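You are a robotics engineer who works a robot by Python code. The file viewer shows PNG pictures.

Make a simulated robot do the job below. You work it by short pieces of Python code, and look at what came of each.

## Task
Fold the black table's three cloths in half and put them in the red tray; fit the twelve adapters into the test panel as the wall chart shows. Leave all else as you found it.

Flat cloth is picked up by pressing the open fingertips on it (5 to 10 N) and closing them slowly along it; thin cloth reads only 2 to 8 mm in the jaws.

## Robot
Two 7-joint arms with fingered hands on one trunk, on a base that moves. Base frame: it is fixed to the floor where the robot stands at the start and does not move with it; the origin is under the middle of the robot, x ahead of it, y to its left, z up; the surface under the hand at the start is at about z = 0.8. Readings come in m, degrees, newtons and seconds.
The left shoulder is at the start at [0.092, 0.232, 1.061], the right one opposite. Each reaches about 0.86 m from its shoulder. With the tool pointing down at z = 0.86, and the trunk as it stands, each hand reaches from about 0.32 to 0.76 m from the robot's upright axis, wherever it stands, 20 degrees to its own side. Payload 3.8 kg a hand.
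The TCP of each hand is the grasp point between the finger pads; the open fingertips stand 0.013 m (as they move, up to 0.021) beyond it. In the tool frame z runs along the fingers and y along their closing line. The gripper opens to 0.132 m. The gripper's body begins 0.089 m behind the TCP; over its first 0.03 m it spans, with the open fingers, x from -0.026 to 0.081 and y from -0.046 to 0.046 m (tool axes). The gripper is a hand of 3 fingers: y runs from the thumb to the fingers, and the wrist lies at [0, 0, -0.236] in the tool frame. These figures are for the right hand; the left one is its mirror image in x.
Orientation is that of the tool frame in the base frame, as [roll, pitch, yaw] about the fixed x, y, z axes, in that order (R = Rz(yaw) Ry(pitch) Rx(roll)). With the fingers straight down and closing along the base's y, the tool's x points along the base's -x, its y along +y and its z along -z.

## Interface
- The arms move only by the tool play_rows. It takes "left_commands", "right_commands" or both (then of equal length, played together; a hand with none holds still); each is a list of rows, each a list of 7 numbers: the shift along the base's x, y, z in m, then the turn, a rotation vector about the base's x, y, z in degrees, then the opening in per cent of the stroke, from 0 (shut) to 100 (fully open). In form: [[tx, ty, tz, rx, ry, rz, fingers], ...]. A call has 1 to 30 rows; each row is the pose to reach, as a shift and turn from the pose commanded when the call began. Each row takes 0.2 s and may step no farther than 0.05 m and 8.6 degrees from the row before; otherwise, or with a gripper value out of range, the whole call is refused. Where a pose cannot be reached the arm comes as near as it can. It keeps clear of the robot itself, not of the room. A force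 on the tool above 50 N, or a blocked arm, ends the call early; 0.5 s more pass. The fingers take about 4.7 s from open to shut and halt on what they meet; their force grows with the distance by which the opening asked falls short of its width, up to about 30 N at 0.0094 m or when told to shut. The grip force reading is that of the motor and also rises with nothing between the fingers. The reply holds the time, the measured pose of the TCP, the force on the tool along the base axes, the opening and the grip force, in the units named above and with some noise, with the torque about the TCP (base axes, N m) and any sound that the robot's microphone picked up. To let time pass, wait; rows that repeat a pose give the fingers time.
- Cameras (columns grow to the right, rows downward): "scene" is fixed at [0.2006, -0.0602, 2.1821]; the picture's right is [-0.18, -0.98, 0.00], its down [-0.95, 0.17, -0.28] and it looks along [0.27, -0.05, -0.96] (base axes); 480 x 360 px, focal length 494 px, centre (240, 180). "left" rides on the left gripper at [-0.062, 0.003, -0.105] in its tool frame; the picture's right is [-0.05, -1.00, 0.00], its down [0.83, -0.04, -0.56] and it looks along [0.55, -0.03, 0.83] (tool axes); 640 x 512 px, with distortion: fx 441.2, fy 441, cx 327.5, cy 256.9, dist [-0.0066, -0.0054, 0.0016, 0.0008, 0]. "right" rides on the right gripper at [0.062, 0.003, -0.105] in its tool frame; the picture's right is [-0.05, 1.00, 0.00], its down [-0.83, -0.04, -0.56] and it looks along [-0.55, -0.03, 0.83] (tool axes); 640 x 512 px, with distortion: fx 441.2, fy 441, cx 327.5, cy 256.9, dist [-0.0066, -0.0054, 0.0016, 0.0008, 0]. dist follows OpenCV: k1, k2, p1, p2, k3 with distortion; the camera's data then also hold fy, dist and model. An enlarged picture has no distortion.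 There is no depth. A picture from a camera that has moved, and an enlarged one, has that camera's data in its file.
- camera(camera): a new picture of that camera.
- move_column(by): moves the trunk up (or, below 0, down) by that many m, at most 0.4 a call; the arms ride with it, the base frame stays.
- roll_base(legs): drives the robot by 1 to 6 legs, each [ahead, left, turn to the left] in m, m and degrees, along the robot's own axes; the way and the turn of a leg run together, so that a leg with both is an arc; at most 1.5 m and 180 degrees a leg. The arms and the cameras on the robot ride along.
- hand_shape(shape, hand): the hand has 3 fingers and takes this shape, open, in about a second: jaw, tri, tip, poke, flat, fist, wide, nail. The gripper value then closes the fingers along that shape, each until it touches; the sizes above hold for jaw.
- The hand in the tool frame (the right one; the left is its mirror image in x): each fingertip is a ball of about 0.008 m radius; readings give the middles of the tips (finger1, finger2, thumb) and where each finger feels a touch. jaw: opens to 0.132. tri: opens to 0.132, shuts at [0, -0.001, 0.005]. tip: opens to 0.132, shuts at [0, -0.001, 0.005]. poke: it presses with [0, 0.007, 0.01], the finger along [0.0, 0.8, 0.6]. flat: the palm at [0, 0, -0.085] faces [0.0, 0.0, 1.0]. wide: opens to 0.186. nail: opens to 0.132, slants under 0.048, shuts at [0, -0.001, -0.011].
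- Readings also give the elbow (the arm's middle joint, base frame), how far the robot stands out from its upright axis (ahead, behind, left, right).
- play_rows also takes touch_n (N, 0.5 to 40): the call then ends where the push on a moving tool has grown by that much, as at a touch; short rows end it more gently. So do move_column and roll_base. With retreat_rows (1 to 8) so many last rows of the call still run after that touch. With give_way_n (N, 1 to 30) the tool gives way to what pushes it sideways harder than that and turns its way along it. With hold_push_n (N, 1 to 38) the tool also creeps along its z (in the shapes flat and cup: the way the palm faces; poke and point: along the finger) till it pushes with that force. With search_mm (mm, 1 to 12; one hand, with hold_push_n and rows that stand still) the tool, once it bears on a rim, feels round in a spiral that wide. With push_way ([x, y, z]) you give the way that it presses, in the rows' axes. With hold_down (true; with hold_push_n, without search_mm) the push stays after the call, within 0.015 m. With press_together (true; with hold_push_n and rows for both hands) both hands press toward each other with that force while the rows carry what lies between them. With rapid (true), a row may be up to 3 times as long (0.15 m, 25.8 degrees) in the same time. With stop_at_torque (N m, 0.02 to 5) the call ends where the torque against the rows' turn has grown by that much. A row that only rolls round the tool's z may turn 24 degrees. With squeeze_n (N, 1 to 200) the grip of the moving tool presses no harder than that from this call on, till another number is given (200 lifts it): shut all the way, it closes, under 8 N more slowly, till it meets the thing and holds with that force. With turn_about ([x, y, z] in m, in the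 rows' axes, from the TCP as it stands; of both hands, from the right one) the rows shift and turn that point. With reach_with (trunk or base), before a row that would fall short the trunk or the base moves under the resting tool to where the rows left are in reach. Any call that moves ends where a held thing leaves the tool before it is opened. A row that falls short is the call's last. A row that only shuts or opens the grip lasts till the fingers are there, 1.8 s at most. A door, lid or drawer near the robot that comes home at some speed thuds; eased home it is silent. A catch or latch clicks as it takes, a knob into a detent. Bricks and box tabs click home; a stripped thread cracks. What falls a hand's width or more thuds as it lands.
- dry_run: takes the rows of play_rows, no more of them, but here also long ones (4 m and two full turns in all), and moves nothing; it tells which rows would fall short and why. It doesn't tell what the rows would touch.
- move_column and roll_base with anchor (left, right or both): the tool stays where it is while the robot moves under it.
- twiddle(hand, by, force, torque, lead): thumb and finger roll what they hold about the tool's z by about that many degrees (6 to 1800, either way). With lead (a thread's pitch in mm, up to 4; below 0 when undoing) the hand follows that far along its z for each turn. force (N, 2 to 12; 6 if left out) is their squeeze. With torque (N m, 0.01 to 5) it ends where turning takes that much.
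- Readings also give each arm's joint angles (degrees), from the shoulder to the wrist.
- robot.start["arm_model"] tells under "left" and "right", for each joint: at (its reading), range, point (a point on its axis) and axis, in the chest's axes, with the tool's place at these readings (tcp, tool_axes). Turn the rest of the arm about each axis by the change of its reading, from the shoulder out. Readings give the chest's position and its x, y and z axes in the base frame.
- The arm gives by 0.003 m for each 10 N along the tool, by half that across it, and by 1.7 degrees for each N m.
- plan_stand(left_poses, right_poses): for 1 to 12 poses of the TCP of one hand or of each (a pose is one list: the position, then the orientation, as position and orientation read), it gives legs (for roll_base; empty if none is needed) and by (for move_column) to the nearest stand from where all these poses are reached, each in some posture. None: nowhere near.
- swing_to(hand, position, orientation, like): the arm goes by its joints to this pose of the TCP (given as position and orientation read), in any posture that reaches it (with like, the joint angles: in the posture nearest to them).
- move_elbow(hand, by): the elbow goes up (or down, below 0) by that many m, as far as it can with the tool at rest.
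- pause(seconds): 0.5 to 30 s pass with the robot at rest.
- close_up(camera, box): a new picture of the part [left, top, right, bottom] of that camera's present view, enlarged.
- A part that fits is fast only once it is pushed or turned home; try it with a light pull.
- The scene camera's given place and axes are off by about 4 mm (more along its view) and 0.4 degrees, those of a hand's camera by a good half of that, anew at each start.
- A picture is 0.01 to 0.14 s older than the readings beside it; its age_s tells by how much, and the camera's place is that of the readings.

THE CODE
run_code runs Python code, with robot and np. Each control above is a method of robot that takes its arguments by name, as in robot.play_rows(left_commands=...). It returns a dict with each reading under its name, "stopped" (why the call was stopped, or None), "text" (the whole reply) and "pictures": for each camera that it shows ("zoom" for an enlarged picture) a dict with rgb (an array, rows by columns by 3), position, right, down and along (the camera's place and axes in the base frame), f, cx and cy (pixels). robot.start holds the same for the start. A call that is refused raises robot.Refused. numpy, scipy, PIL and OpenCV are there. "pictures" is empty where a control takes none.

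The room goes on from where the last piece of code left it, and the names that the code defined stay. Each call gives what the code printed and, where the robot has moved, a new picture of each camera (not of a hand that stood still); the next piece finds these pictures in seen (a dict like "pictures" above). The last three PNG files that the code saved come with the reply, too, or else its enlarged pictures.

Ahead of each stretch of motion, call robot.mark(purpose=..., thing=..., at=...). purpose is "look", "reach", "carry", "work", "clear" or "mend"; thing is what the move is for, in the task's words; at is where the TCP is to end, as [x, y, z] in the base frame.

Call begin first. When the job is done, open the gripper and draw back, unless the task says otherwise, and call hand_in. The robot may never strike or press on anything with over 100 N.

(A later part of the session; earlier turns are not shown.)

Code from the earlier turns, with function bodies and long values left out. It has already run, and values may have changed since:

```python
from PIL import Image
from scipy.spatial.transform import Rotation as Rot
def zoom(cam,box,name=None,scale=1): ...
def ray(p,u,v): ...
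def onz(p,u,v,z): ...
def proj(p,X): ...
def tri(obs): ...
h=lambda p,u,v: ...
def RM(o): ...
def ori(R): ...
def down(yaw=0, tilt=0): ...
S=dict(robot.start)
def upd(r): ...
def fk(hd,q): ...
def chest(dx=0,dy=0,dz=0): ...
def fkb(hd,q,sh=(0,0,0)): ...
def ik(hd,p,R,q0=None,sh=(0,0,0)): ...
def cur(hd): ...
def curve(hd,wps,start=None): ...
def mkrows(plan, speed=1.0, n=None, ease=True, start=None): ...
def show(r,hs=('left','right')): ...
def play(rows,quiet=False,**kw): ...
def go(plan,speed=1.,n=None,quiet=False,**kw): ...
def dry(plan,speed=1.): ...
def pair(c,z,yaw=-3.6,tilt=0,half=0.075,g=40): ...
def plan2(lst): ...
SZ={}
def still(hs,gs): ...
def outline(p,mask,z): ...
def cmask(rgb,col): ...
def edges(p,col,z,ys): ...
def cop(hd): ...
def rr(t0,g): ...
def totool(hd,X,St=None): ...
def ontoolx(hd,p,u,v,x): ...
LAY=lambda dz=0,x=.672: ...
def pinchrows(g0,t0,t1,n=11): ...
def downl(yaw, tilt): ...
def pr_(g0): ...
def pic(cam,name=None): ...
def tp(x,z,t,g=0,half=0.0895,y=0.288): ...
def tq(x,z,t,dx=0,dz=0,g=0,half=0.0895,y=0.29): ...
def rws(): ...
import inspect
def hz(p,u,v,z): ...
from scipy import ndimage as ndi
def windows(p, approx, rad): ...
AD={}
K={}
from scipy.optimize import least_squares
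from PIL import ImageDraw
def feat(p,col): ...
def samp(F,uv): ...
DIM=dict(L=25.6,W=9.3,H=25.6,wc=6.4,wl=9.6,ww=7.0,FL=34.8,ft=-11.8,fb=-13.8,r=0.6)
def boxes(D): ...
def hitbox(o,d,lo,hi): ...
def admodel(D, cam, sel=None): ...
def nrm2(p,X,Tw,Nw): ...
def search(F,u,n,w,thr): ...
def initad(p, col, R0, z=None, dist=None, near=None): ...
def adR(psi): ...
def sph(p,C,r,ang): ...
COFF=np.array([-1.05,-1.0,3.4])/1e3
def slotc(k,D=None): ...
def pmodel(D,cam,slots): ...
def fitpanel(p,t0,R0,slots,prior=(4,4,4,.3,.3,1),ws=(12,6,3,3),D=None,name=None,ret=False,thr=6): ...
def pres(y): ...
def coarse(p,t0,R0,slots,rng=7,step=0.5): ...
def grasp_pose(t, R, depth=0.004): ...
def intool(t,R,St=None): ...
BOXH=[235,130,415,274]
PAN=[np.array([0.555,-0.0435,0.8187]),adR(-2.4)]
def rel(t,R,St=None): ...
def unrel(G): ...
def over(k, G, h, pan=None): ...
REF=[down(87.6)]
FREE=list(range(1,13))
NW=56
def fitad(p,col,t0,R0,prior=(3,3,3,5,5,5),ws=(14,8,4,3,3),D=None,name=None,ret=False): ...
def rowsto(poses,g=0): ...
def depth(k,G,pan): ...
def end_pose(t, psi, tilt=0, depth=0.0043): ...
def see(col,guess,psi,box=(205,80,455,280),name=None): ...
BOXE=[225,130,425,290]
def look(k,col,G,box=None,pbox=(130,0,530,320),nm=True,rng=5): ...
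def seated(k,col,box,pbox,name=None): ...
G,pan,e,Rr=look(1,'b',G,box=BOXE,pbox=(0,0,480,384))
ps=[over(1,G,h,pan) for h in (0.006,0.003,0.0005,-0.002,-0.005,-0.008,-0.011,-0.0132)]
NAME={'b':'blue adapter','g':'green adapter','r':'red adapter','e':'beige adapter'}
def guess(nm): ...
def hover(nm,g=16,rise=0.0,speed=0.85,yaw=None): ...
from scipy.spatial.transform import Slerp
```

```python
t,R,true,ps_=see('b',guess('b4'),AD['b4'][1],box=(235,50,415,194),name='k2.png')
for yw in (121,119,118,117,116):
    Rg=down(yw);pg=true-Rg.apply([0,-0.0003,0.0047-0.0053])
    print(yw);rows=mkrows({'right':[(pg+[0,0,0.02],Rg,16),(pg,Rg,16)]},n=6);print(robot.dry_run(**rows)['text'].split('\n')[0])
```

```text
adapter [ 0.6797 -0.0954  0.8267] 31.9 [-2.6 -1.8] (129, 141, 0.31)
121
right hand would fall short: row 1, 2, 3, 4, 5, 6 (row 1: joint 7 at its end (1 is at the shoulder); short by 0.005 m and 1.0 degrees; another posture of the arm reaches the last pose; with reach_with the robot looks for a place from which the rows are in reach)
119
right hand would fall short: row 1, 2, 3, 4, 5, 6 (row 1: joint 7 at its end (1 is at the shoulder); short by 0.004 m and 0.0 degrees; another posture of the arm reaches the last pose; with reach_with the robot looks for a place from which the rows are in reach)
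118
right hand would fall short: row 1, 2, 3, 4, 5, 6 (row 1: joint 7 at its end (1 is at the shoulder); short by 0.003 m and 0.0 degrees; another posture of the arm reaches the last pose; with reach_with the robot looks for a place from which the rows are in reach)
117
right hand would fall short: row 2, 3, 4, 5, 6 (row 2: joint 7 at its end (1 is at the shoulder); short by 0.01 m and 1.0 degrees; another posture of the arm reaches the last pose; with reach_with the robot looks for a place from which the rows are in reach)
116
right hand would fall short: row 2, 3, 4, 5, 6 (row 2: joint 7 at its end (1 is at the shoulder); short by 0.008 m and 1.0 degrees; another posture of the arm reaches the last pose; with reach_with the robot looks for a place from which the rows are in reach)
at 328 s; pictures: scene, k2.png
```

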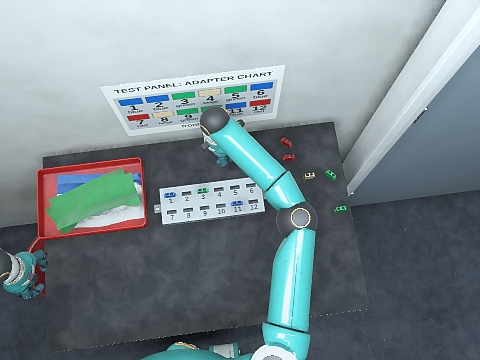

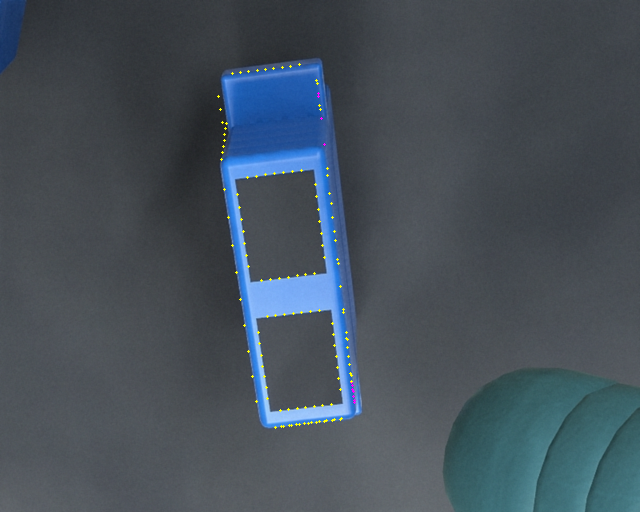

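```python
def see(col,guess,psi,box=(205,80,455,280),name=None):
    p=zoom('right',list(box));R0=cur('right')[1];g=np.array(guess)+R0.apply(COFF)
    t0,Ri,sep=initad(p,col,adR(psi),g[2],near=proj(p,g))
    t,R,info=fitad(p,col,t0,Ri,prior=(3,3,1,.03,.03,5),ws=(8,5,3,3),name=name)
    true=t-R0.apply(COFF);ps=(R.as_euler('xyz',degrees=True)[2])%180-90
    print('adapter',true.round(4),round(ps,1),R.as_euler('xyz',degrees=True)[:2].round(1),info,'sep',round(sep*1e3,2))
    return t,R,true,ps
t,R,true,ps_=see('b',guess('b4'),AD['b4'][1],box=(235,50,415,194),name='k2.png')
def side_pose(true,yaw,lean=0,depth=0.0053):
    Rg=down(yaw)*Rot.from_euler('y',lean,degrees=True)
    return np.array(true)-[0,0,depth]-Rg.apply([0,-0.0003,0.0047]),Rg
for lean in (4,6,8):
  for yw in (121.5,119):
    pg,Rg=side_pose(true,yw,lean)
    rows=mkrows({'right':[(pg+[0,0,0.02],Rg,16),(pg,Rg,16)]},n=6);print(lean,yw,Rg.apply([0,0,-1]).round(2),robot.dry_run(**rows)['text'].split('\n')[0][:150])
```

```text
adapter [ 0.6798 -0.0957  0.8278] 32.1 [ 0. -0.] (116, 116, 0.15) sep 12.73
4 121.5 [-0.04  0.06  1.  ] right hand would fall short: row 2, 3, 4, 5, 6 (row 2: joint 7 at its end (1 is at the shoulder); short by 0.008 m and 3.0 degrees; another posture of
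4 119 [-0.03  0.06  1.  ] right hand would fall short: row 2, 3, 4, 5, 6 (row 2: joint 7 at its end (1 is at the shoulder); short by 0.007 m and 2.0 degrees; another posture of
6 121.5 [-0.05  0.09  0.99] right hand would fall short: row 2, 3, 4, 5, 6 (row 2: joint 7 at its end (1 is at the shoulder); short by 0.008 m and 3.0 degrees; another posture of
6 119 [-0.05  0.09  0.99] every row is in reach
8 121.5 [-0.07  0.12  0.99] right hand would fall short: row 2, 3, 4, 5 (row 2: joint 7 at its end (1 is at the shoulder); short by 0.005 m and 3.0 degrees; another posture of th
8 119 [-0.07  0.12  0.99] every row is in reach
at 328 s; pictures: scene, k2.png
```

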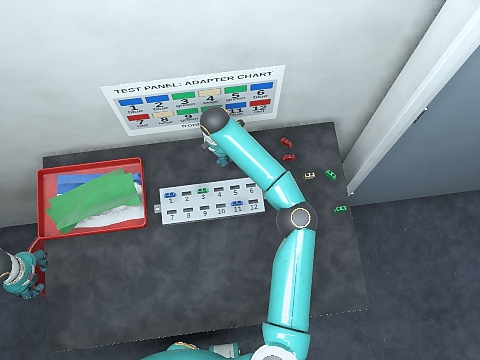

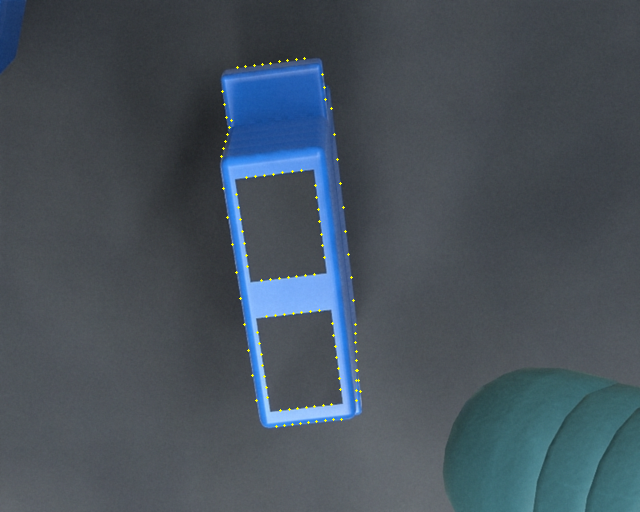

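```python
pg,Rg=side_pose(true,117.5,6)
robot.mark(purpose='reach',thing='blue adapter',at=pg.tolist())
r=go({'right':[(pg+[0,0,0.018],Rg,16)]},n=4)
t,R,true,ps_=see('b',true,ps_,box=(235,110,415,254))
pg,Rg=side_pose(true,118,6)
if r['stopped'] is None and 'out of reach' not in r['text']:
    r=go({'right':[(pg+[0,0,0.009],Rg,16),(pg,Rg,16)]},n=3)
    pz=zoom('right',BOXH);t,R,info=fitad(pz,'b',t,R,prior=(3,3,3,.03,.03,3),name='k1.png');print(intool(t,R),info)
```

```text
t 329.7 stopped: None
right [0.6787, -0.0944, 0.8454] [-179.8, -5.8, -62.8] F [-0.4, 0.5, 0.2] T [-0.07, -0.05, -0.02] w 0.0227 gf 0.0 q [113.5, 48.2, -71.0, 59.5, 84.5, -94.0, -171.0]
  | right joints allow a turn about the tool's z of: [340.0, 0.0]
adapter [ 0.6796 -0.0956  0.8278] 31.8 [-1.6 -0. ] (132, 132, 0.28) sep 12.81
t 330.6 stopped: None
right [0.6791, -0.0959, 0.8277] [179.8, -6.2, -61.7] F [-0.1, 0.1, 0.3] T [-0.02, 0.0, -0.01] w 0.0227 gf 0.1 q [113.4, 48.2, -74.0, 59.5, 85.5, -91.6, -171.8]
  | right joints allow a turn about the tool's z of: [340.0, 0.0]
(array([ 0.1 , -0.49, -0.11]), array([ 1.23, -6.23, -3.15])) (141, 141, 0.41)
at 331 s; pictures: scene, right, k1.png
```

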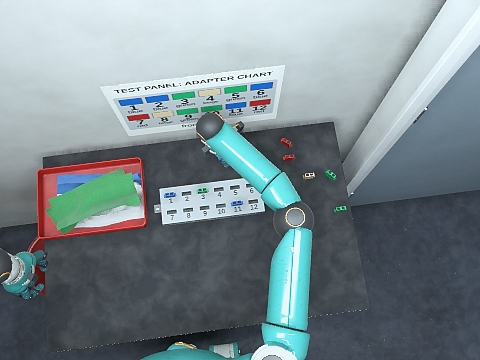

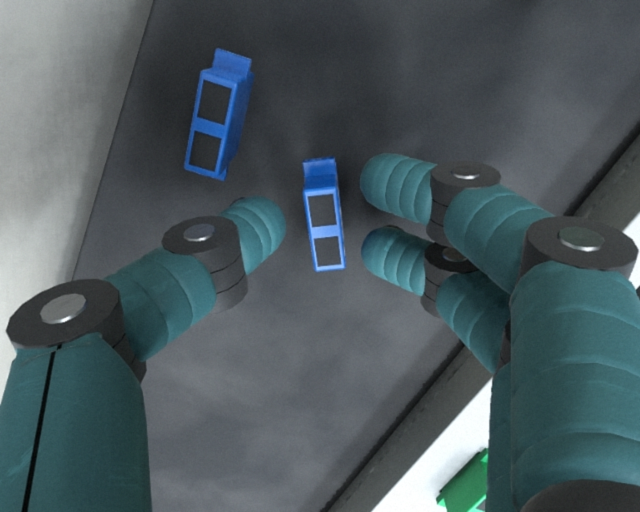

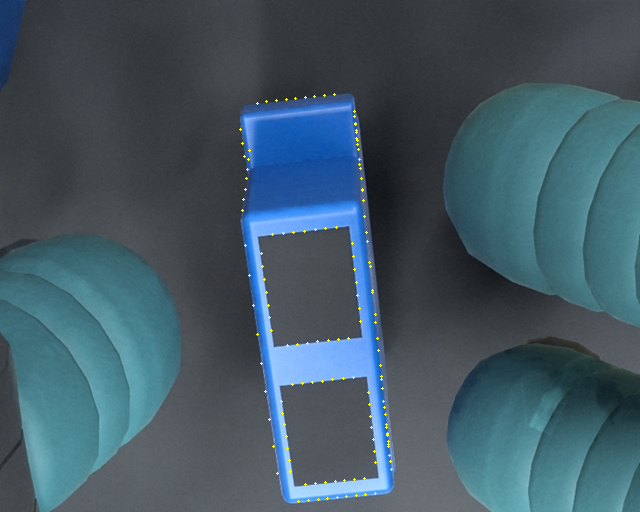

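```python
src=inspect.getsource(admodel).replace("g=n[a]*sa>-0.02 and n[b]*sb>-0.02","g=n[a]*sa>-0.02 and n[b]*sb>-0.02 and max(v[a]*sa,v[b]*sb)>0.2*np.linalg.norm(v)")
exec(src)
def rob(r,c,kind):
    z=(r/c)**2;rho=2*(np.sqrt(1+z)-1) if kind=='l1' else np.log1p(z)
    return np.sign(r)*c*np.sqrt(rho)
def fitad(p,col,t0,R0,prior=(3,3,3,5,5,5),ws=(14,8,4,3,3),D=None,name=None,ret=False):
    D=D or DIM;F=feat(p,col);F2=ndi.gaussian_filter(p['rgb'][...,{'b':2,'g':1,'r':0,'e':0}[col]].astype(float),1.0);x=np.zeros(6);sg=np.array(prior,float)
    cth={'b':22,'g':14,'r':25,'e':5}[col]
    def pose(x): return t0+R0.apply(x[:3]/1e3),R0*Rot.from_rotvec(x[3:],degrees=True)
    for w in ws:
        t,R=pose(x);P,T,N,ok=admodel(D,R.inv().apply(p['position']-t))
        u,n=nrm2(p,t+R.apply(P),R.apply(T),R.apply(N));m,g=search(F,u,n,w,2.5 if col!='e' else 1.2)
        m[:NW],g[:NW]=search(F2,u[:NW],n[:NW],w,5)
        g&=ok&(samp(F,m-4*n)>cth)&(samp(F,m+5*n)<samp(F,m-4*n)*0.6)
        def raw(x):
            t,R=pose(x);return ((proj(p,t+R.apply(P[g]))-m[g])*n[g]).sum(1)
        x=least_squares(lambda x:np.r_[rob(raw(x),max(0.7,w/5),'l1' if w>6 else 'c'),x/sg*1.5],x).x
    t,R=pose(x);rr=raw(x)
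    if name:
        im=Image.fromarray(p['rgb']);d=ImageDraw.Draw(im);u=proj(p,t+R.apply(P))+0.5
        for q,k,o in zip(u,g,ok):
            if o: d.ellipse([q[0]-1,q[1]-1,q[0]+1,q[1]+1],fill=((255,255,0) if col!='e' else (0,0,255)) if k else (255,0,255))
        im.save(name)
    info=(int(g.sum()),int(ok.sum()),round(float(np.median(abs(rr))),2))
    return (t,R,info,(g,m,n)) if ret else (t,R,info)
t,R,info=fitad(pz,'b',t,R);print('free fit of standing adapter',R.as_euler('xyz',degrees=True).round(2),intool(t,R),info)
def close(col,t,R,sq=11):
    r=play(still(['right'],[8,0,0]),squeeze_n=sq,quiet=True);print('w',S['right_gripper_width'],'gf',S['right_gripper_force'],'F',S['right_ft_force'],r.get('right_touch'),r['stopped'])
    pz=zoom('right',BOXH);t,R,info=fitad(pz,col,t,R,ws=(20,12,6,3,3),name='k1.png');print('held',intool(t,R),info)
    return rel(t,R),info
G,info=close('b',t,R)
```

```text
free fit of standing adapter [ -0.03  -0.2  121.99] (array([ 0.12, -0.5 , -0.12]), array([ 0.42, -6.39, -3.7 ])) (92, 92, 0.15)
w 0.0088 gf 11.3 F [0.0, 0.1, 0.2] [[0.0123, 0.0053, 0.0034], [-0.011, 0.0049, 0.0034], [-0.0008, -0.0056, 0.0038]] None
held (array([ 0.24, -0.71, -0.8 ]), array([ 4.26, -6.16,  0.31])) (107, 117, 0.11)
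at 332 s; pictures: scene, right, k1.png
```

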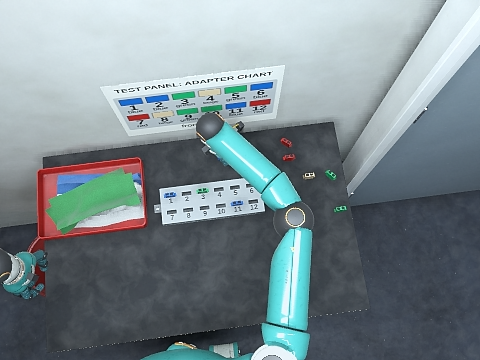

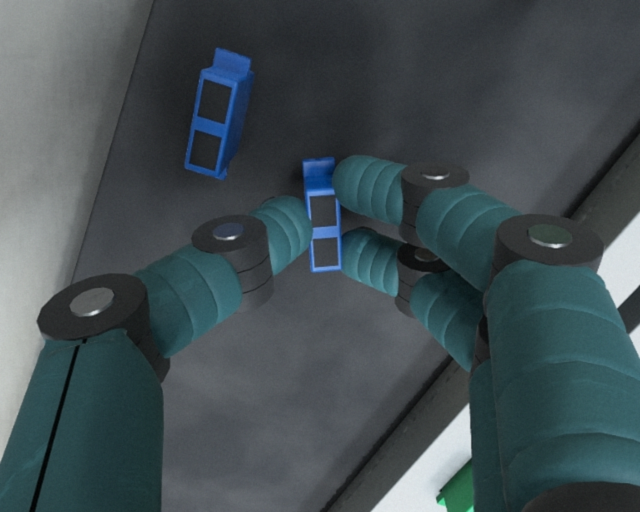

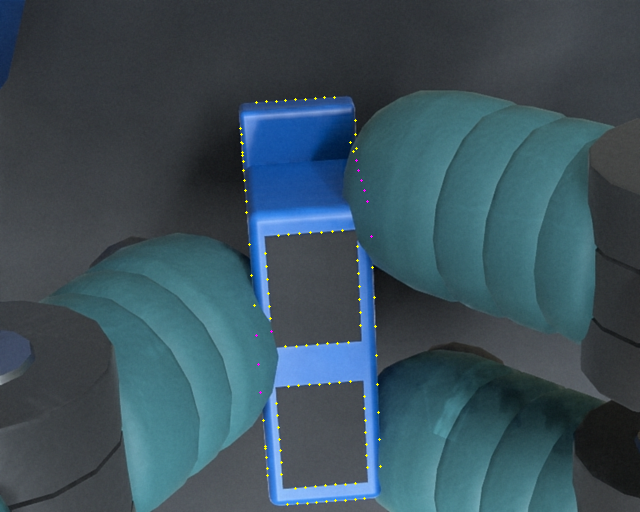

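```python
def carry(k,col,G,g=0,ref=None,speed=0.8,pbox=(130,0,530,320),box=None):
    REF[0]=ref or down(87.8)
    ph,Rh=over(k,G,0.011);p0,R0=cur('right');sl=Slerp([0,1],Rot.concatenate([R0,Rh]))
    robot.mark(purpose='carry',thing=NAME[col],at=ph.tolist())
    d=ph-p0;d[2]=0;u=d/np.linalg.norm(d);zc=ph[2]+0.014
    wp=[(p0+0.002*u+[0,0,0.02],sl(0.05),g),(np.r_[(p0+0.028*u)[:2],zc+0.002],sl(0.25),g),(np.r_[(ph-0.011*u)[:2],zc],sl(0.98),g),(ph,Rh,g)]
    r=go({'right':wp},speed=speed)
    return look(k,col,G,pbox=pbox,box=box)
G,pan,e,Rr=carry(2,'b',G)
```

```text
t 334.2 stopped: None
right [0.5798, 0.0266, 0.8608] [175.8, -6.3, -92.0] F [0.0, 0.1, 0.0] T [-0.01, 0.01, -0.01] w 0.0088 gf 11.2 q [117.0, 41.8, -71.4, 74.8, 92.7, -101.8, -118.6]
  | right_touch: [[0.0126, 0.0049, 0.0038], [-0.0111, 0.0039, 0.0037], [0.0005, -0.0057, 0.003]] | right joints allow a turn about the tool's z of: [290.0, -50.0]
in hand (array([-0.3 , -0.44, -0.78]), array([ 4.25, -6.14,  0.29])) (99, 117, 0.08) panel [ 0.5552 -0.0432  0.8195] [ 0.06 -0.05 87.84] (39, 0.31)
bottom vs slot (along, across, up) mm [ 2.42  0.89 10.8 ] rot [-0.14  0.23 -0.35]
at 334 s; pictures: scene, right, k1.png, k2.png
```

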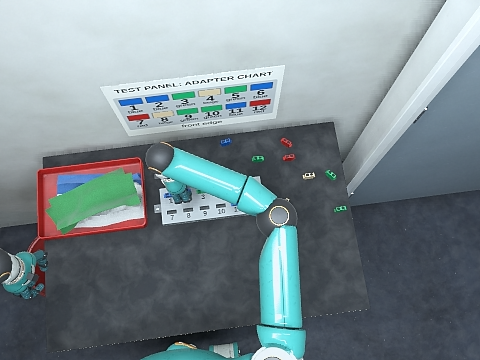

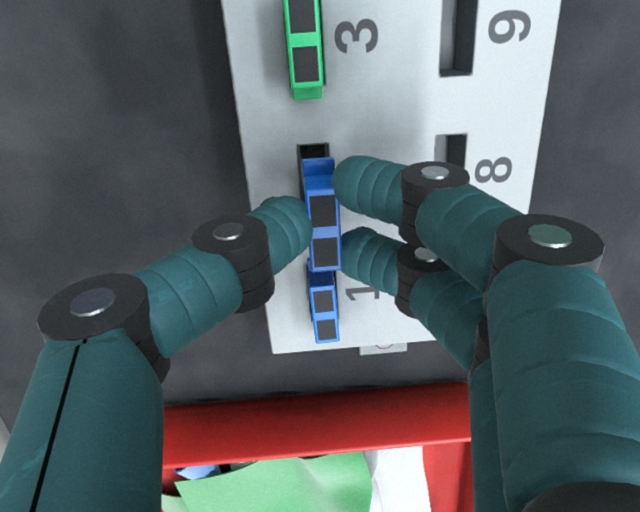

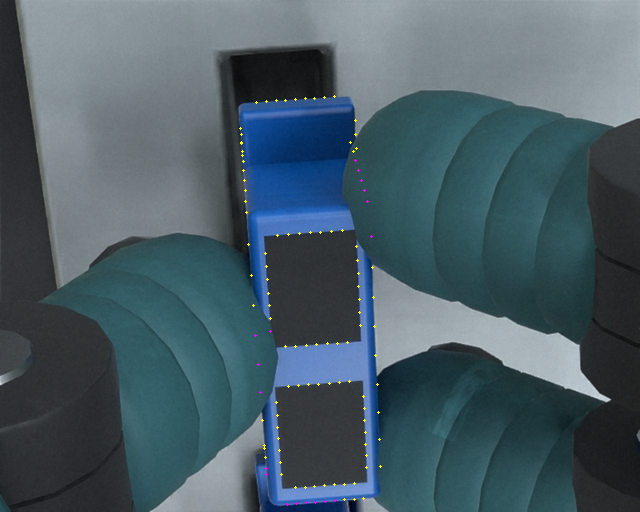

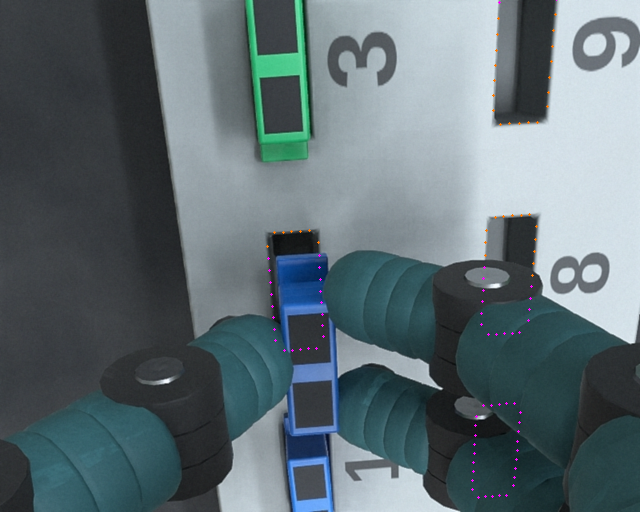

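```python
def seat(k,col,G,pan,g=0,pbox=(130,0,530,320),box=None):
    ps=[over(k,G,h,pan) for h in (0.0065,0.003,0.0005,-0.002,-0.005,-0.008,-0.011,-0.0132)]
    robot.mark(purpose='carry',thing=NAME[col],at=ps[-1][0].tolist())
    r=play(rowsto(ps,g),touch_n=5);print('by the arm',depth(k,G,pan))
    pa=zoom('right',box or BOXH);t,R=unrel(G);t,R,ia=fitad(pa,col,t,R,name='k1.png');G2=rel(t,R)
    d=depth(k,G2,pan);print('by the camera',d,'rot',(pan[1].inv()*R).as_euler('xyz',degrees=True).round(1),intool(t,R),ia)
    return G2,d
G2,d=seat(2,'b',G,pan)
```

```text
t 336.1 stopped: None
right [0.5805, 0.0241, 0.8383] [175.9, -5.7, -91.4] F [0.1, 0.0, 4.1] T [-0.03, 0.02, -0.01] w 0.0088 gf 10.9 q [114.6, 42.0, -71.6, 75.7, 91.3, -99.6, -119.3]
  | right_touch: [[0.0123, 0.0055, 0.0037], [-0.011, 0.0042, 0.0035], [-0.0008, -0.0053, 0.0031]] | right joints allow a turn about the tool's z of: [290.0, -50.0]
by the arm [  0.26   0.03 -11.68]
by the camera [  1.93   0.07 -12.96] rot [-0.3 -2.   0.1] (array([-1.3 , -0.47,  0.42]), array([ 4.31, -7.8 ,  0.36])) (103, 117, 0.28)
at 336 s; pictures: scene, right, k1.png
```

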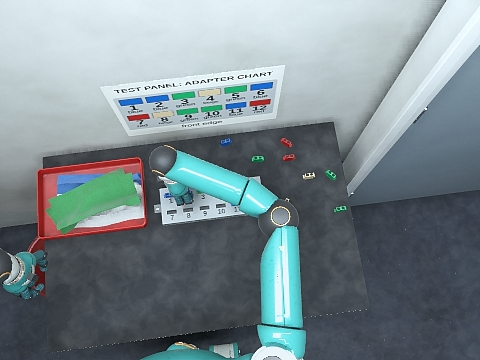

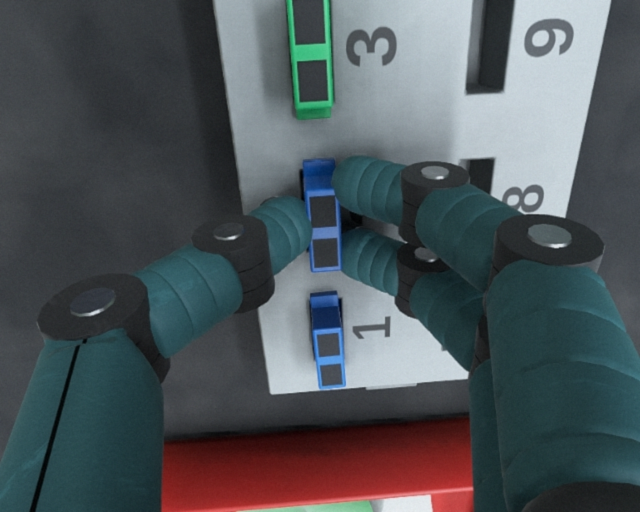

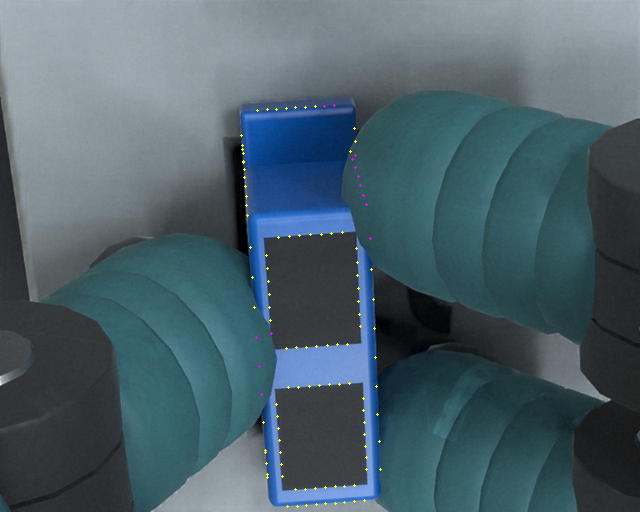

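```python
FREE.remove(2)
def release(col,g=15):
    p0,R0=cur('right');robot.mark(purpose='clear',thing=NAME[col],at=(p0+[0,0,0.02]).tolist())
    return play({'right_commands':[[0,0,0.0012,0,0,0,g]]},quiet=True)
release('b')
c=guess('b3')+[0.001,0.001,0];pg,Rg=end_pose(c,7.5,tilt=12,depth=0.0048);up=-Rg.apply([0,0,1]);p0,R0=cur('right');sl=Slerp([0,1],Rot.concatenate([R0,Rg]))
robot.mark(purpose='reach',thing='blue adapter',at=(pg+0.024*up).tolist())
pl={'right':[(p0+[0,0,0.02],R0,15),(p0+[0.035,-0.04,0.036],sl(0.4),25),(pg+0.036*up+[-0.022,0.016,0],Rg,25),(pg+0.024*up,Rg,25)]}
dry(pl);r=go(pl,speed=0.85)
t,R,true,ps_=see('b',c,7.5,name='k2.png')
```

```text
14 every row is in reach
right fingertips at the last pose, as now bent (base frame): [[0.691, -0.106, 0.842], [0.712, -0.096, 0.847], [0.713, -0.127, 0.847]]
t 340.1 stopped: None
right [0.7064, -0.1145, 0.8495] [-178.3, 11.7, -154.2] F [-0.1, 0.4, 0.1] T [-0.07, -0.01, -0.03] w 0.0335 gf 0.0 q [110.3, 55.3, -67.6, 63.7, 86.0, -83.1, -82.3]
  | right joints allow a turn about the tool's z of: [250.0, -90.0]
adapter [ 0.7167 -0.1089  0.8278] 7.5 [-0. -0.] (104, 104, 0.19) sep 12.76
at 340 s; pictures: scene, right, k2.png
```

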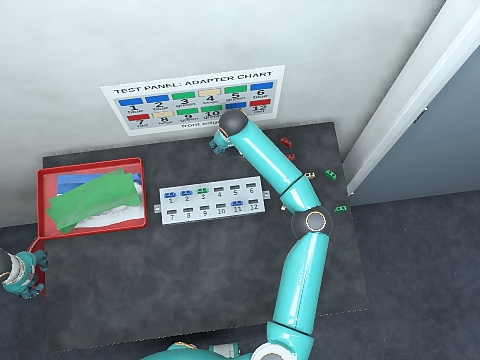

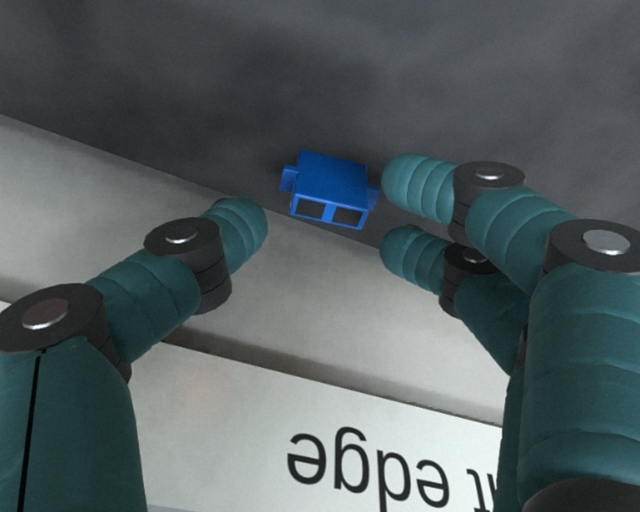

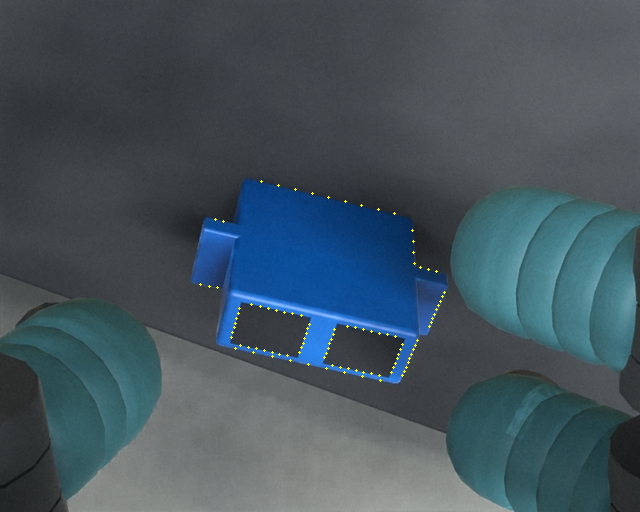

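```python
p=pic('right');W=[onz(p,*uv,t[2]-0.0276) for uv in ((0,113),(225,194),(380,250))];print(np.round(W,4),t.round(4))
wd=W[2]-W[0];wn=np.array([wd[1],-wd[0],0])/np.linalg.norm(wd);gap=(W[1]-t)@wn;print('gap',gap,wn)
pg,Rg=end_pose(true,ps_,tilt=12,depth=0.0048)
for nm_,q,rr in (('thumb mid',(0,-0.056,-0.045),0.0135),('thumb dist',(0,-0.039,-0.016),0.012),('palm',(-0.026,-0.046,-0.089),0),('wrist',(0,0,-0.15),0.046)):
    print(nm_,round(gap-((pg+Rg.apply(q)-true)@wn+rr),4))
robot.mark(purpose='reach',thing='blue adapter',at=pg.tolist())
r=go({'right':[(pg+0.011*up,Rg,25),(pg,Rg,25)]},n=4)
pz=zoom('right',BOXE);t,R,info=fitad(pz,'b',t,R,prior=(3,3,3,.1,.1,3));it=intool(t,R);print(it,info)
if np.linalg.norm(S['right_ft_force'])<2 and abs(it[0][1])<1.5:
    r=play(still(['right'],[18,11,11]),squeeze_n=8)
    pz=zoom('right',BOXE);t,R,info=fitad(pz,'b',t,R,prior=(3,3,3,5,5,5),ws=(20,12,6,3,3),name='k1.png');print(t.round(4),R.as_euler('xyz',degrees=True).round(1),intool(t,R),info)
```

```text
[[ 0.7438 -0.2245  0.7971]
 [ 0.7476 -0.1429  0.7971]
 [ 0.7509 -0.0712  0.7971]] [ 0.7187 -0.1091  0.8247]
gap 0.03044708279752892 [ 0.9989 -0.046   0.    ]
thumb mid 0.006
thumb dist 0.0096
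palm 0.0104
wrist 0.0204
t 341.3 stopped: None
right [0.7109, -0.111, 0.8267] [-177.9, 12.1, -154.6] F [-0.2, 0.2, 0.0] T [-0.05, -0.03, -0.02] w 0.0335 gf 0.0 q [108.4, 54.0, -67.9, 63.0, 84.5, -80.6, -81.7]
  | right joints allow a turn about the tool's z of: [250.0, -90.0]
(array([-6.25, -0.68,  0.2 ]), array([ -9.4 ,   9.06, -71.94])) (105, 105, 0.28)
t 343.1 stopped: None
right [0.7109, -0.111, 0.8269] [-177.9, 12.2, -154.6] F [-0.2, 0.0, 0.5] T [-0.03, -0.03, -0.02] w 0.0221 gf 8.4 q [108.4, 54.0, -67.9, 63.0, 84.4, -80.6, -81.7]
  | right_touch: [-, [-0.0074, 0.0167, 0.0084], [-0.0024, -0.0114, 0.0041]] | right joints allow a turn about the tool's z of: [250.0, -90.0]
[ 0.7177 -0.1083  0.8254] [-0.2  1.7 95.6] (array([-5.75,  0.64, -0.38]), array([ -8.08,  10.68, -70.31])) (45, 104, 0.1)
at 343 s; pictures: scene, right, k1.png
```

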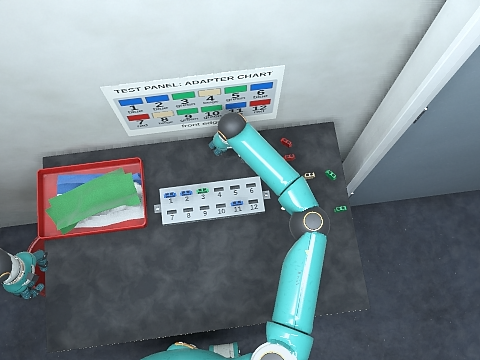

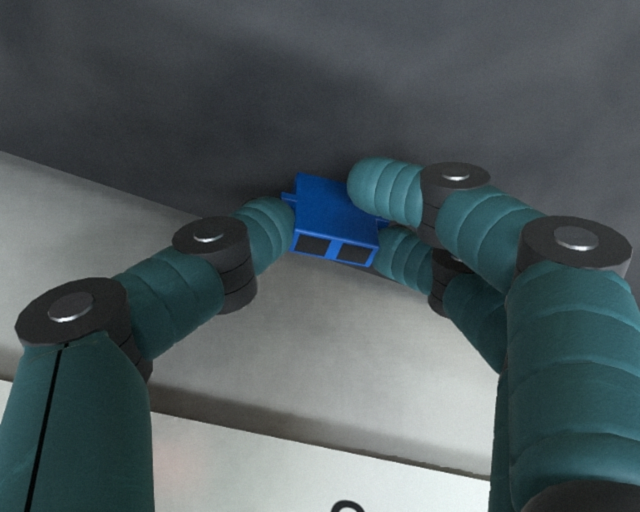

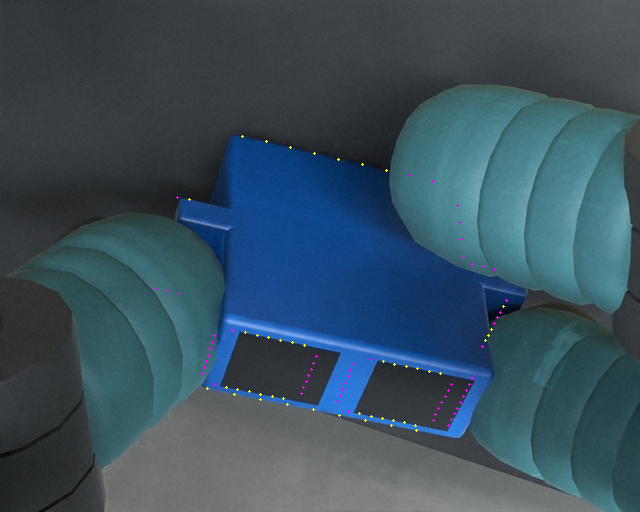

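```python
def fitms(p,col,t0,R0,name=None,prior=(3,3,3,6,6,6)):
    best=None
    for a,b in ((0,0),(1.3,0),(-1.3,0),(2.6,0),(-2.6,0),(0,1.3),(0,-1.3)):
        try: t,R,i=fitad(p,col,t0+(a*p['right']+b*p['down'])/1e3,R0,prior=prior,ws=(14,8,4,3))
        except Exception: continue
        sc=i[0]/i[1]-i[2]
        if best is None or sc>best[0]: best=(sc,t,R)
        if sc>0.7: break
    return fitad(p,col,best[1],best[2],prior=prior,ws=(4,3,3),name=name)
t,R,info=fitms(pz,'b',t,R,'k1.png');print(R.as_euler('xyz',degrees=True).round(1),intool(t,R),info)
G=rel(t,R)
```

```text
[-0.2  2.6 94.8] (array([-6.42,  2.43, -0.17]), array([ -7.43,  11.54, -69.56])) (85, 105, 0.12)
at 343 s; pictures: k1.png
```

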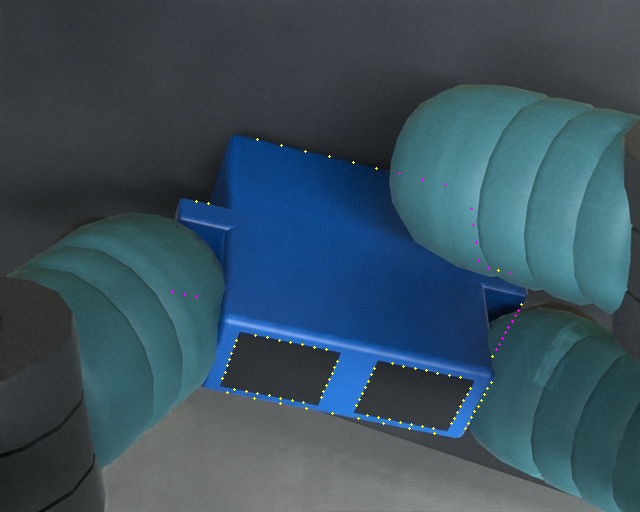

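```python
src=inspect.getsource(fitpanel).replace("(samp(F,a)>120)","(samp(F,a)>75)&(samp(sat,a)<0.2*samp(F,a))").replace("x=least_squares(res,x,loss='soft_l1' if w>6 else 'cauchy',f_scale=max(0.7,w/5)).x","x=least_squares(lambda x:np.r_[rob(res(x)[:-6],max(0.7,w/5),'c'),x/sg*1.5],x).x")
exec(src)
PAN[:]=[np.array([0.5545,-0.043,0.8197]),Rot.from_euler('z',87.84,degrees=True)]
def look(k,col,G,box=None,pbox=(130,0,530,320),nm=True,rng=5):
    pa=zoom('right',box or BOXH);t,R=unrel(G)
    t,R,ia=fitms(pa,col,t,R,name='k1.png' if nm else None)
    pp=zoom('right',list(pbox));t0=coarse(pp,PAN[0],PAN[1],FREE,rng=rng)
    tp_,Rp,ip=fitpanel(pp,t0,PAN[1],FREE,prior=(4,4,0.5,.1,.1,.2),ws=(5,4,3,3),name='k2.png' if nm else None)
    bot=t+R.apply([0,0,-DIM['H']/1e3]);e=Rp.inv().apply(bot-tp_)-slotc(k);Rr=Rp.inv()*R
    if Rr.magnitude()>np.pi/2: Rr=Rr*Rot.from_euler('z',180,degrees=True)
    print('in hand',intool(t,R),ia,'panel',tp_.round(4),Rp.as_euler('xyz',degrees=True).round(2),ip)
    print('bottom vs slot (along, across, up) mm',(e*1e3).round(2),'rot',Rr.as_rotvec(degrees=True).round(2))
    return rel(t,R),[tp_,Rp],e,Rr
REF[0]=down(17,10);ph,Rh=over(6,G,0.012);p0,R0=cur('right')
robot.mark(purpose='carry',thing='blue adapter',at=ph.tolist())
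pl={'right':[(p0+[-0.006,0,0.018],R0,11),(p0+[-0.04,-0.012,0.041],R0,11),(ph+[0.022,0.008,0.009],Rh,11),(ph,Rh,11)]}
r=go(pl,speed=0.7)
G,pan,e,Rr=look(6,'b',G,box=BOXE,pbox=(160,0,640,384))
```

```text
t 345.3 stopped: None
right [0.5659, -0.1631, 0.8602] [179.4, 12.6, -162.5] F [-0.1, 0.2, 0.1] T [-0.02, -0.01, -0.01] w 0.0216 gf 7.9 q [100.9, 82.1, -62.7, 105.9, 90.2, -80.7, -58.6]
  | right_touch: [-, [-0.0077, 0.0172, 0.0094], [-0.0018, -0.0098, 0.0051]] | right joints allow a turn about the tool's z of: [230.0, -110.0]
in hand (array([-6.51,  2.4 , -0.37]), array([ -7.12,  11.94, -69.33])) (83, 104, 0.11) panel [ 0.5538 -0.0418  0.8202] [ 0.    0.01 87.76] (58, 0.21)
bottom vs slot (along, across, up) mm [-1.4   0.35 11.09] rot [ 0.29  0.45 -0.58]
at 345 s; pictures: scene, right, k1.png, k2.png
```

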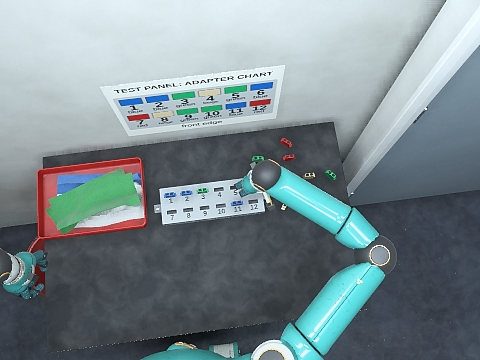

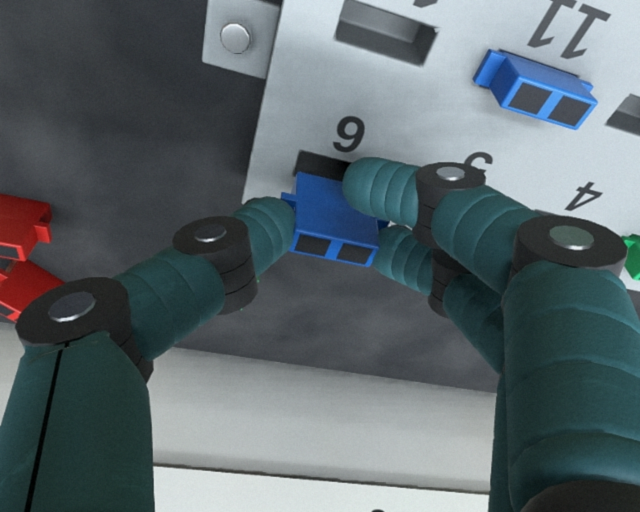

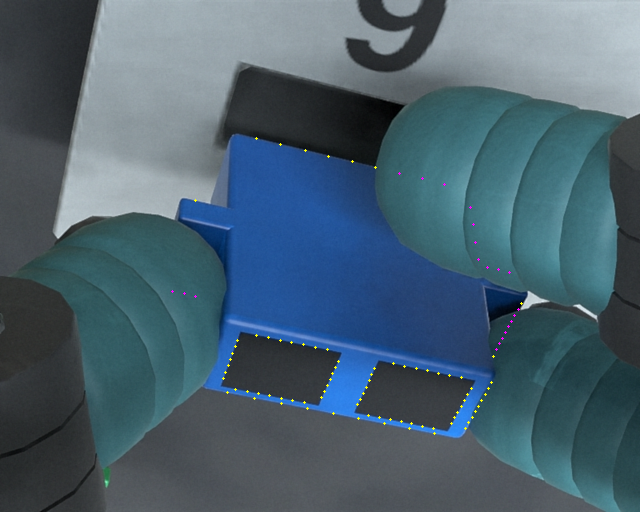

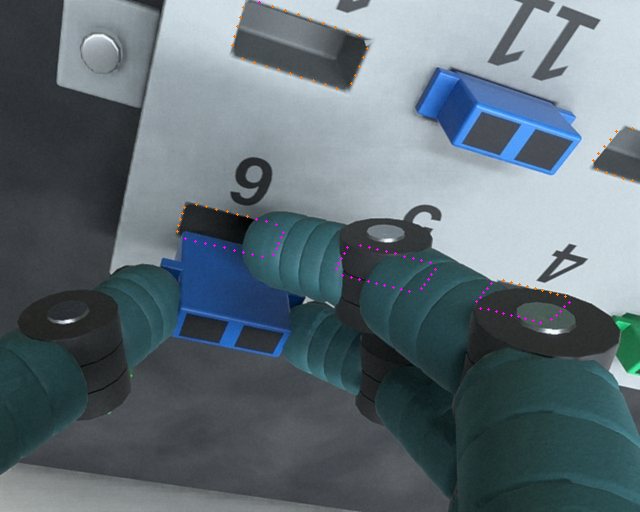

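```python
ps=[over(6,G,h,pan) for h in (0.0065,0.003,0.0005,-0.002,-0.005,-0.008,-0.0105)]
robot.mark(purpose='carry',thing='blue adapter',at=ps[-1][0].tolist())
r=play(rowsto(ps,11),touch_n=4);d=depth(6,G,pan);print(d)
pa=zoom('right',BOXE);t,R,ia=fitms(pa,'b',*unrel(G),name='k1.png');d=depth(6,rel(t,R),pan);print(d,ia)
if d[2]<-8:
    FREE.remove(6);robot.mark(purpose='clear',thing='blue adapter',at=[0.564,-0.162,0.865])
    r=play({'right_commands':[[0,0,0.0005,0,0,0,24],[-0.001,0,0.009,0,0,0,24],[-0.003,0,0.026,0,0,0,24]]})
    seated(6,'b',[255,130,385,234],(160,0,640,384),'k2.png');seated(11,'b',[465,30,605,142],(160,0,640,384))
```

```text
t 347.2 stopped: None
right [0.5667, -0.1619, 0.839] [179.1, 13.2, -162.0] F [-0.5, 0.2, 0.2] T [-0.04, -0.05, -0.03] w 0.0203 gf 8.2 q [98.4, 81.8, -63.2, 106.5, 88.3, -77.6, -58.7]
  | right_touch: [-, [-0.0085, 0.0173, 0.0096], [-0.0019, -0.0114, 0.0046]] | right joints allow a turn about the tool's z of: [230.0, -110.0]
[  0.14  -0.59 -10.02]
[  0.58  -0.1  -10.72] (78, 105, 0.15)
t 349.2 stopped: None
right [0.564, -0.1624, 0.8644] [179.2, 13.2, -162.0] F [-0.4, 0.2, -0.1] T [-0.03, -0.06, -0.03] w 0.0314 gf 0.1 q [102.1, 83.2, -63.8, 106.8, 91.0, -79.7, -58.9]
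  | right joints allow a turn about the tool's z of: [230.0, -110.0]
slot 6 [  0.83  -0.5  -12.46] [ 0.  -0.7  1. ] (91, 104, 0.17) (44, 0.09)
slot 11 [  0.39   0.39 -11.72] [ 0.1 -0.4  0.2] (90, 112, 0.17) (44, 0.11)
at 349 s; pictures: scene, right, k1.png, k2.png
```

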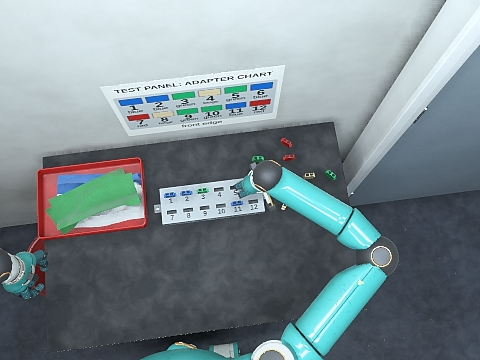

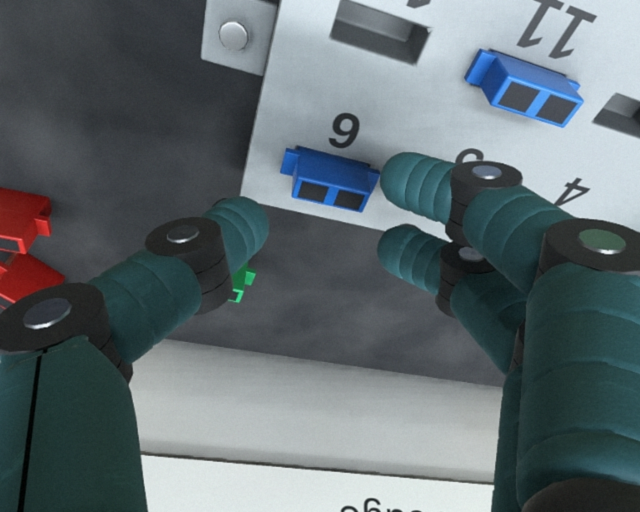

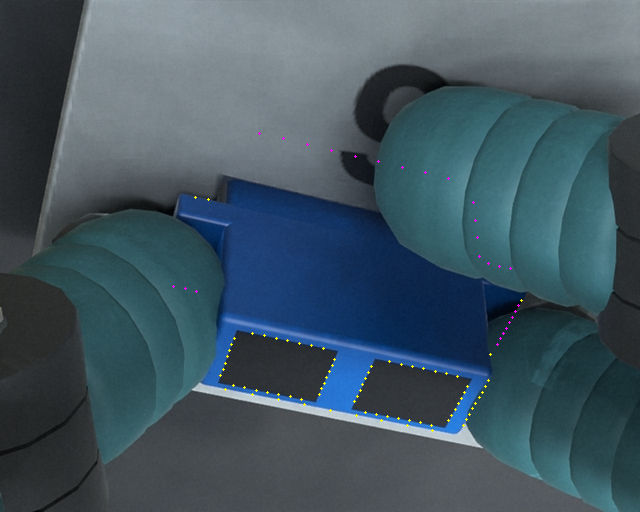

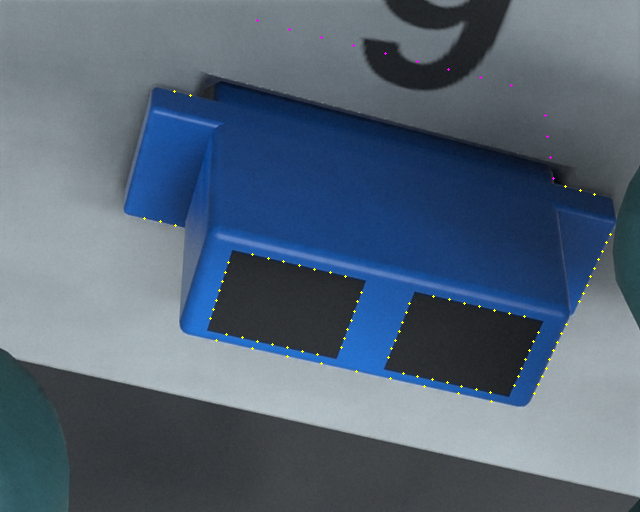

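```python
r=hover('g2')
t,R,true,ps_=see('g',guess('g2'),AD['g2'][1],box=(235,110,415,254),name='k2.png')
# panel outline from the saved scene pictures
for key,p_,uvs in (('sz4',SZ[4],((58,100),(76,314))),('sz5',SZ[5],((358,68),(389,277)))):
    tt,RR,_=fitpanel(p_,np.array([0.5493,-0.0407,0.82]),adR(-2.65),range(1,13),prior=(4,4,.01,.01,.01,1),ws=(4,3,3))
    print([(RR.inv().apply(onz(p_,*uv,0.82)-tt)*1e3).round(1) for uv in uvs])
tt,RR,_=fitpanel(K['s17'],np.array([0.5552,-0.0431,0.8192]),adR(-2.13),[1,7],prior=(4,4,4,.1,.1,1),ws=(4,3,3))
print([(RR.inv().apply(onz(K['s17'],*uv,tt[2])-tt)*1e3).round(1) for uv in ((46,302),(584,327),(18,5),(631,5))])
```

```text
t 352.3 stopped: None
right [0.6493, -0.1941, 0.8488] [179.8, -0.2, -96.5] F [-0.3, 0.3, 0.1] T [-0.04, -0.04, 0.0] w 0.0202 gf 0.1 q [108.6, 63.1, -68.0, 65.9, 91.1, -94.3, -145.8]
  | right joints allow a turn about the tool's z of: [310.0, -20.0]
adapter [ 0.6513 -0.1932  0.8278] -6.3 [ 0. -0.] (108, 108, 0.26) sep 12.7
[array([143.6, -48. ,  -0. ]), array([144.1,  56.1,  -0. ])]
[array([-144.2,  -47.2,   -0. ]), array([-144.2,   56. ,   -0. ])]
[array([144.2, -47.7,  -0. ]), array([144.3,  56.1,  -0. ]), array([ 93.1, -47.6,  -0. ]), array([93. , 55.9, -0. ])]
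at 352 s; pictures: scene, right, k2.png
```

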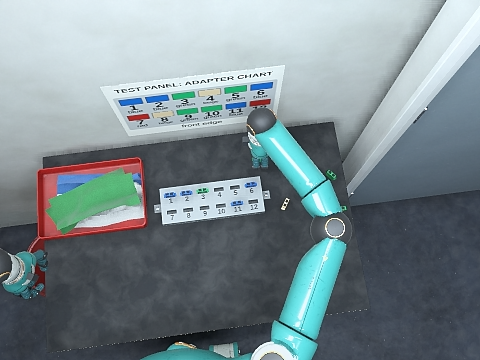

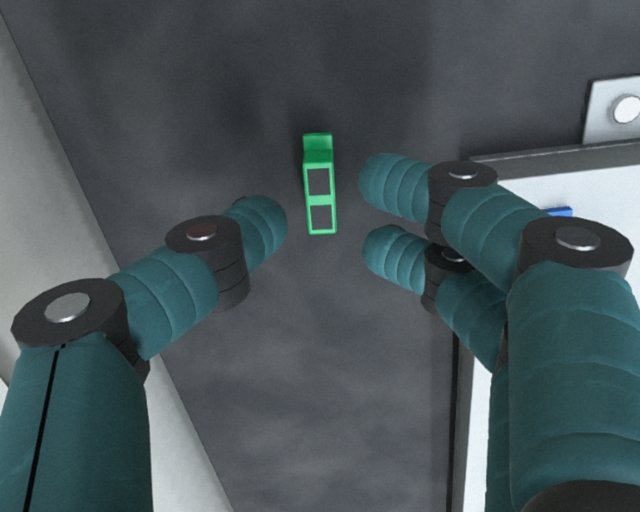

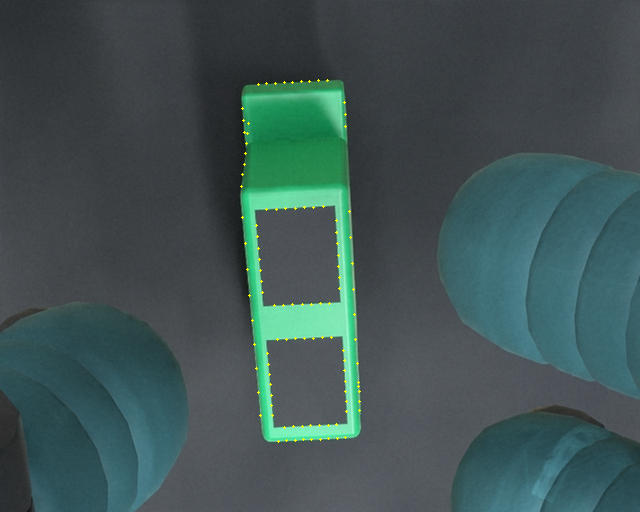

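```python
_pm=pmodel
def pmodel(D,cam,slots):
    P,T,N,I=_pm(D,cam,slots);P2=[];T2=[];N2=[]
    for y,sg in ((-0.0477,-1),(0.0561,1)):
        for x in np.linspace(-0.138,0.138,36): P2.append([x,y,-0.0002]);T2.append([1,0,0]);N2.append([0,sg,0])
    for sg in (-1,1):
        for y in (-0.042,-0.035,-0.028,-0.021,-0.014,0.022,0.029,0.036,0.043,0.05): P2.append([sg*0.1442,y,-0.0002]);T2.append([0,1,0]);N2.append([sg,0,0])
    return np.r_[P,P2],np.r_[T,T2],np.r_[N,N2],np.r_[I,np.zeros(len(P2))]
def grab(col,t,R,true,yaw,lean=0,g=15):
    pg,Rg=side_pose(true,yaw,lean);robot.mark(purpose='reach',thing=NAME[col],at=pg.tolist())
    r=go({'right':[(pg+[0,0,0.010],Rg,g),(pg,Rg,g)]},n=3,quiet=True)
    assert r['stopped'] is None and 'out of reach' not in r['text'],r['text']
    pz=zoom('right',BOXH);t,R,info=fitad(pz,col,t,R,prior=(3,3,2,.05,.05,2));it=intool(t,R);print('before closing',it,info,S['right_ft_force'])
    assert abs(it[0][1])<2 and abs(it[0][0])<2.5 and np.linalg.norm(S['right_ft_force'])<2.5
    r=play(still(['right'],[8,0,0]),squeeze_n=11,quiet=True);print('w',S['right_gripper_width'],'gf',S['right_gripper_force'],'F',S['right_ft_force'],r.get('right_touch'),r['stopped'])
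    pz=zoom('right',BOXH);t,R,info=fitms(pz,col,t,R,name='k0.png');it=intool(t,R);print('held',it,info)
    assert info[0]>55 and info[2]<0.5 and S['right_gripper_width']>0.005 and abs(it[1][0])<10
    return rel(t,R)
G=grab('g',t,R,true,90+ps_)
G,pan,e,Rr=carry(5,'g',G)
```

```text
before closing (array([-0.05, -0.04, -0.35]), array([-0.11,  0.  ,  0.08])) (126, 126, 0.29) [-0.2, 0.3, 0.2]
w 0.0078 gf 11.1 F [-0.2, 0.1, 0.2] [[0.0126, 0.0054, 0.0053], [-0.0116, 0.005, 0.0052], [-0.0001, -0.0048, 0.0044]] None
held (array([ 0.13, -0.2 , -0.67]), array([2.56, 0.02, 0.08])) (115, 128, 0.29)
t 356.6 stopped: None
right [0.5744, -0.1142, 0.8606] [177.5, 0.0, -92.2] F [-0.1, 0.2, 0.0] T [-0.03, -0.01, -0.01] w 0.0078 gf 10.8 q [107.6, 65.3, -65.6, 88.6, 94.7, -96.7, -129.3]
  | right_touch: [[0.0117, 0.0047, 0.0052], [-0.0122, 0.0054, 0.0045], [0.0, -0.0043, 0.0035]] | right joints allow a turn about the tool's z of: [300.0, -40.0]
in hand (array([ 0.34, -0.29, -0.63]), array([2.65, 0.02, 0.11])) (115, 127, 0.35) panel [ 0.5545 -0.0417  0.8202] [-0.    0.02 87.98] (57, 0.3)
bottom vs slot (along, across, up) mm [-1.78  0.39 10.  ] rot [-0.15  0.01 -0.29]
at 357 s; pictures: scene, right, k0.png, k1.png, k2.png
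```

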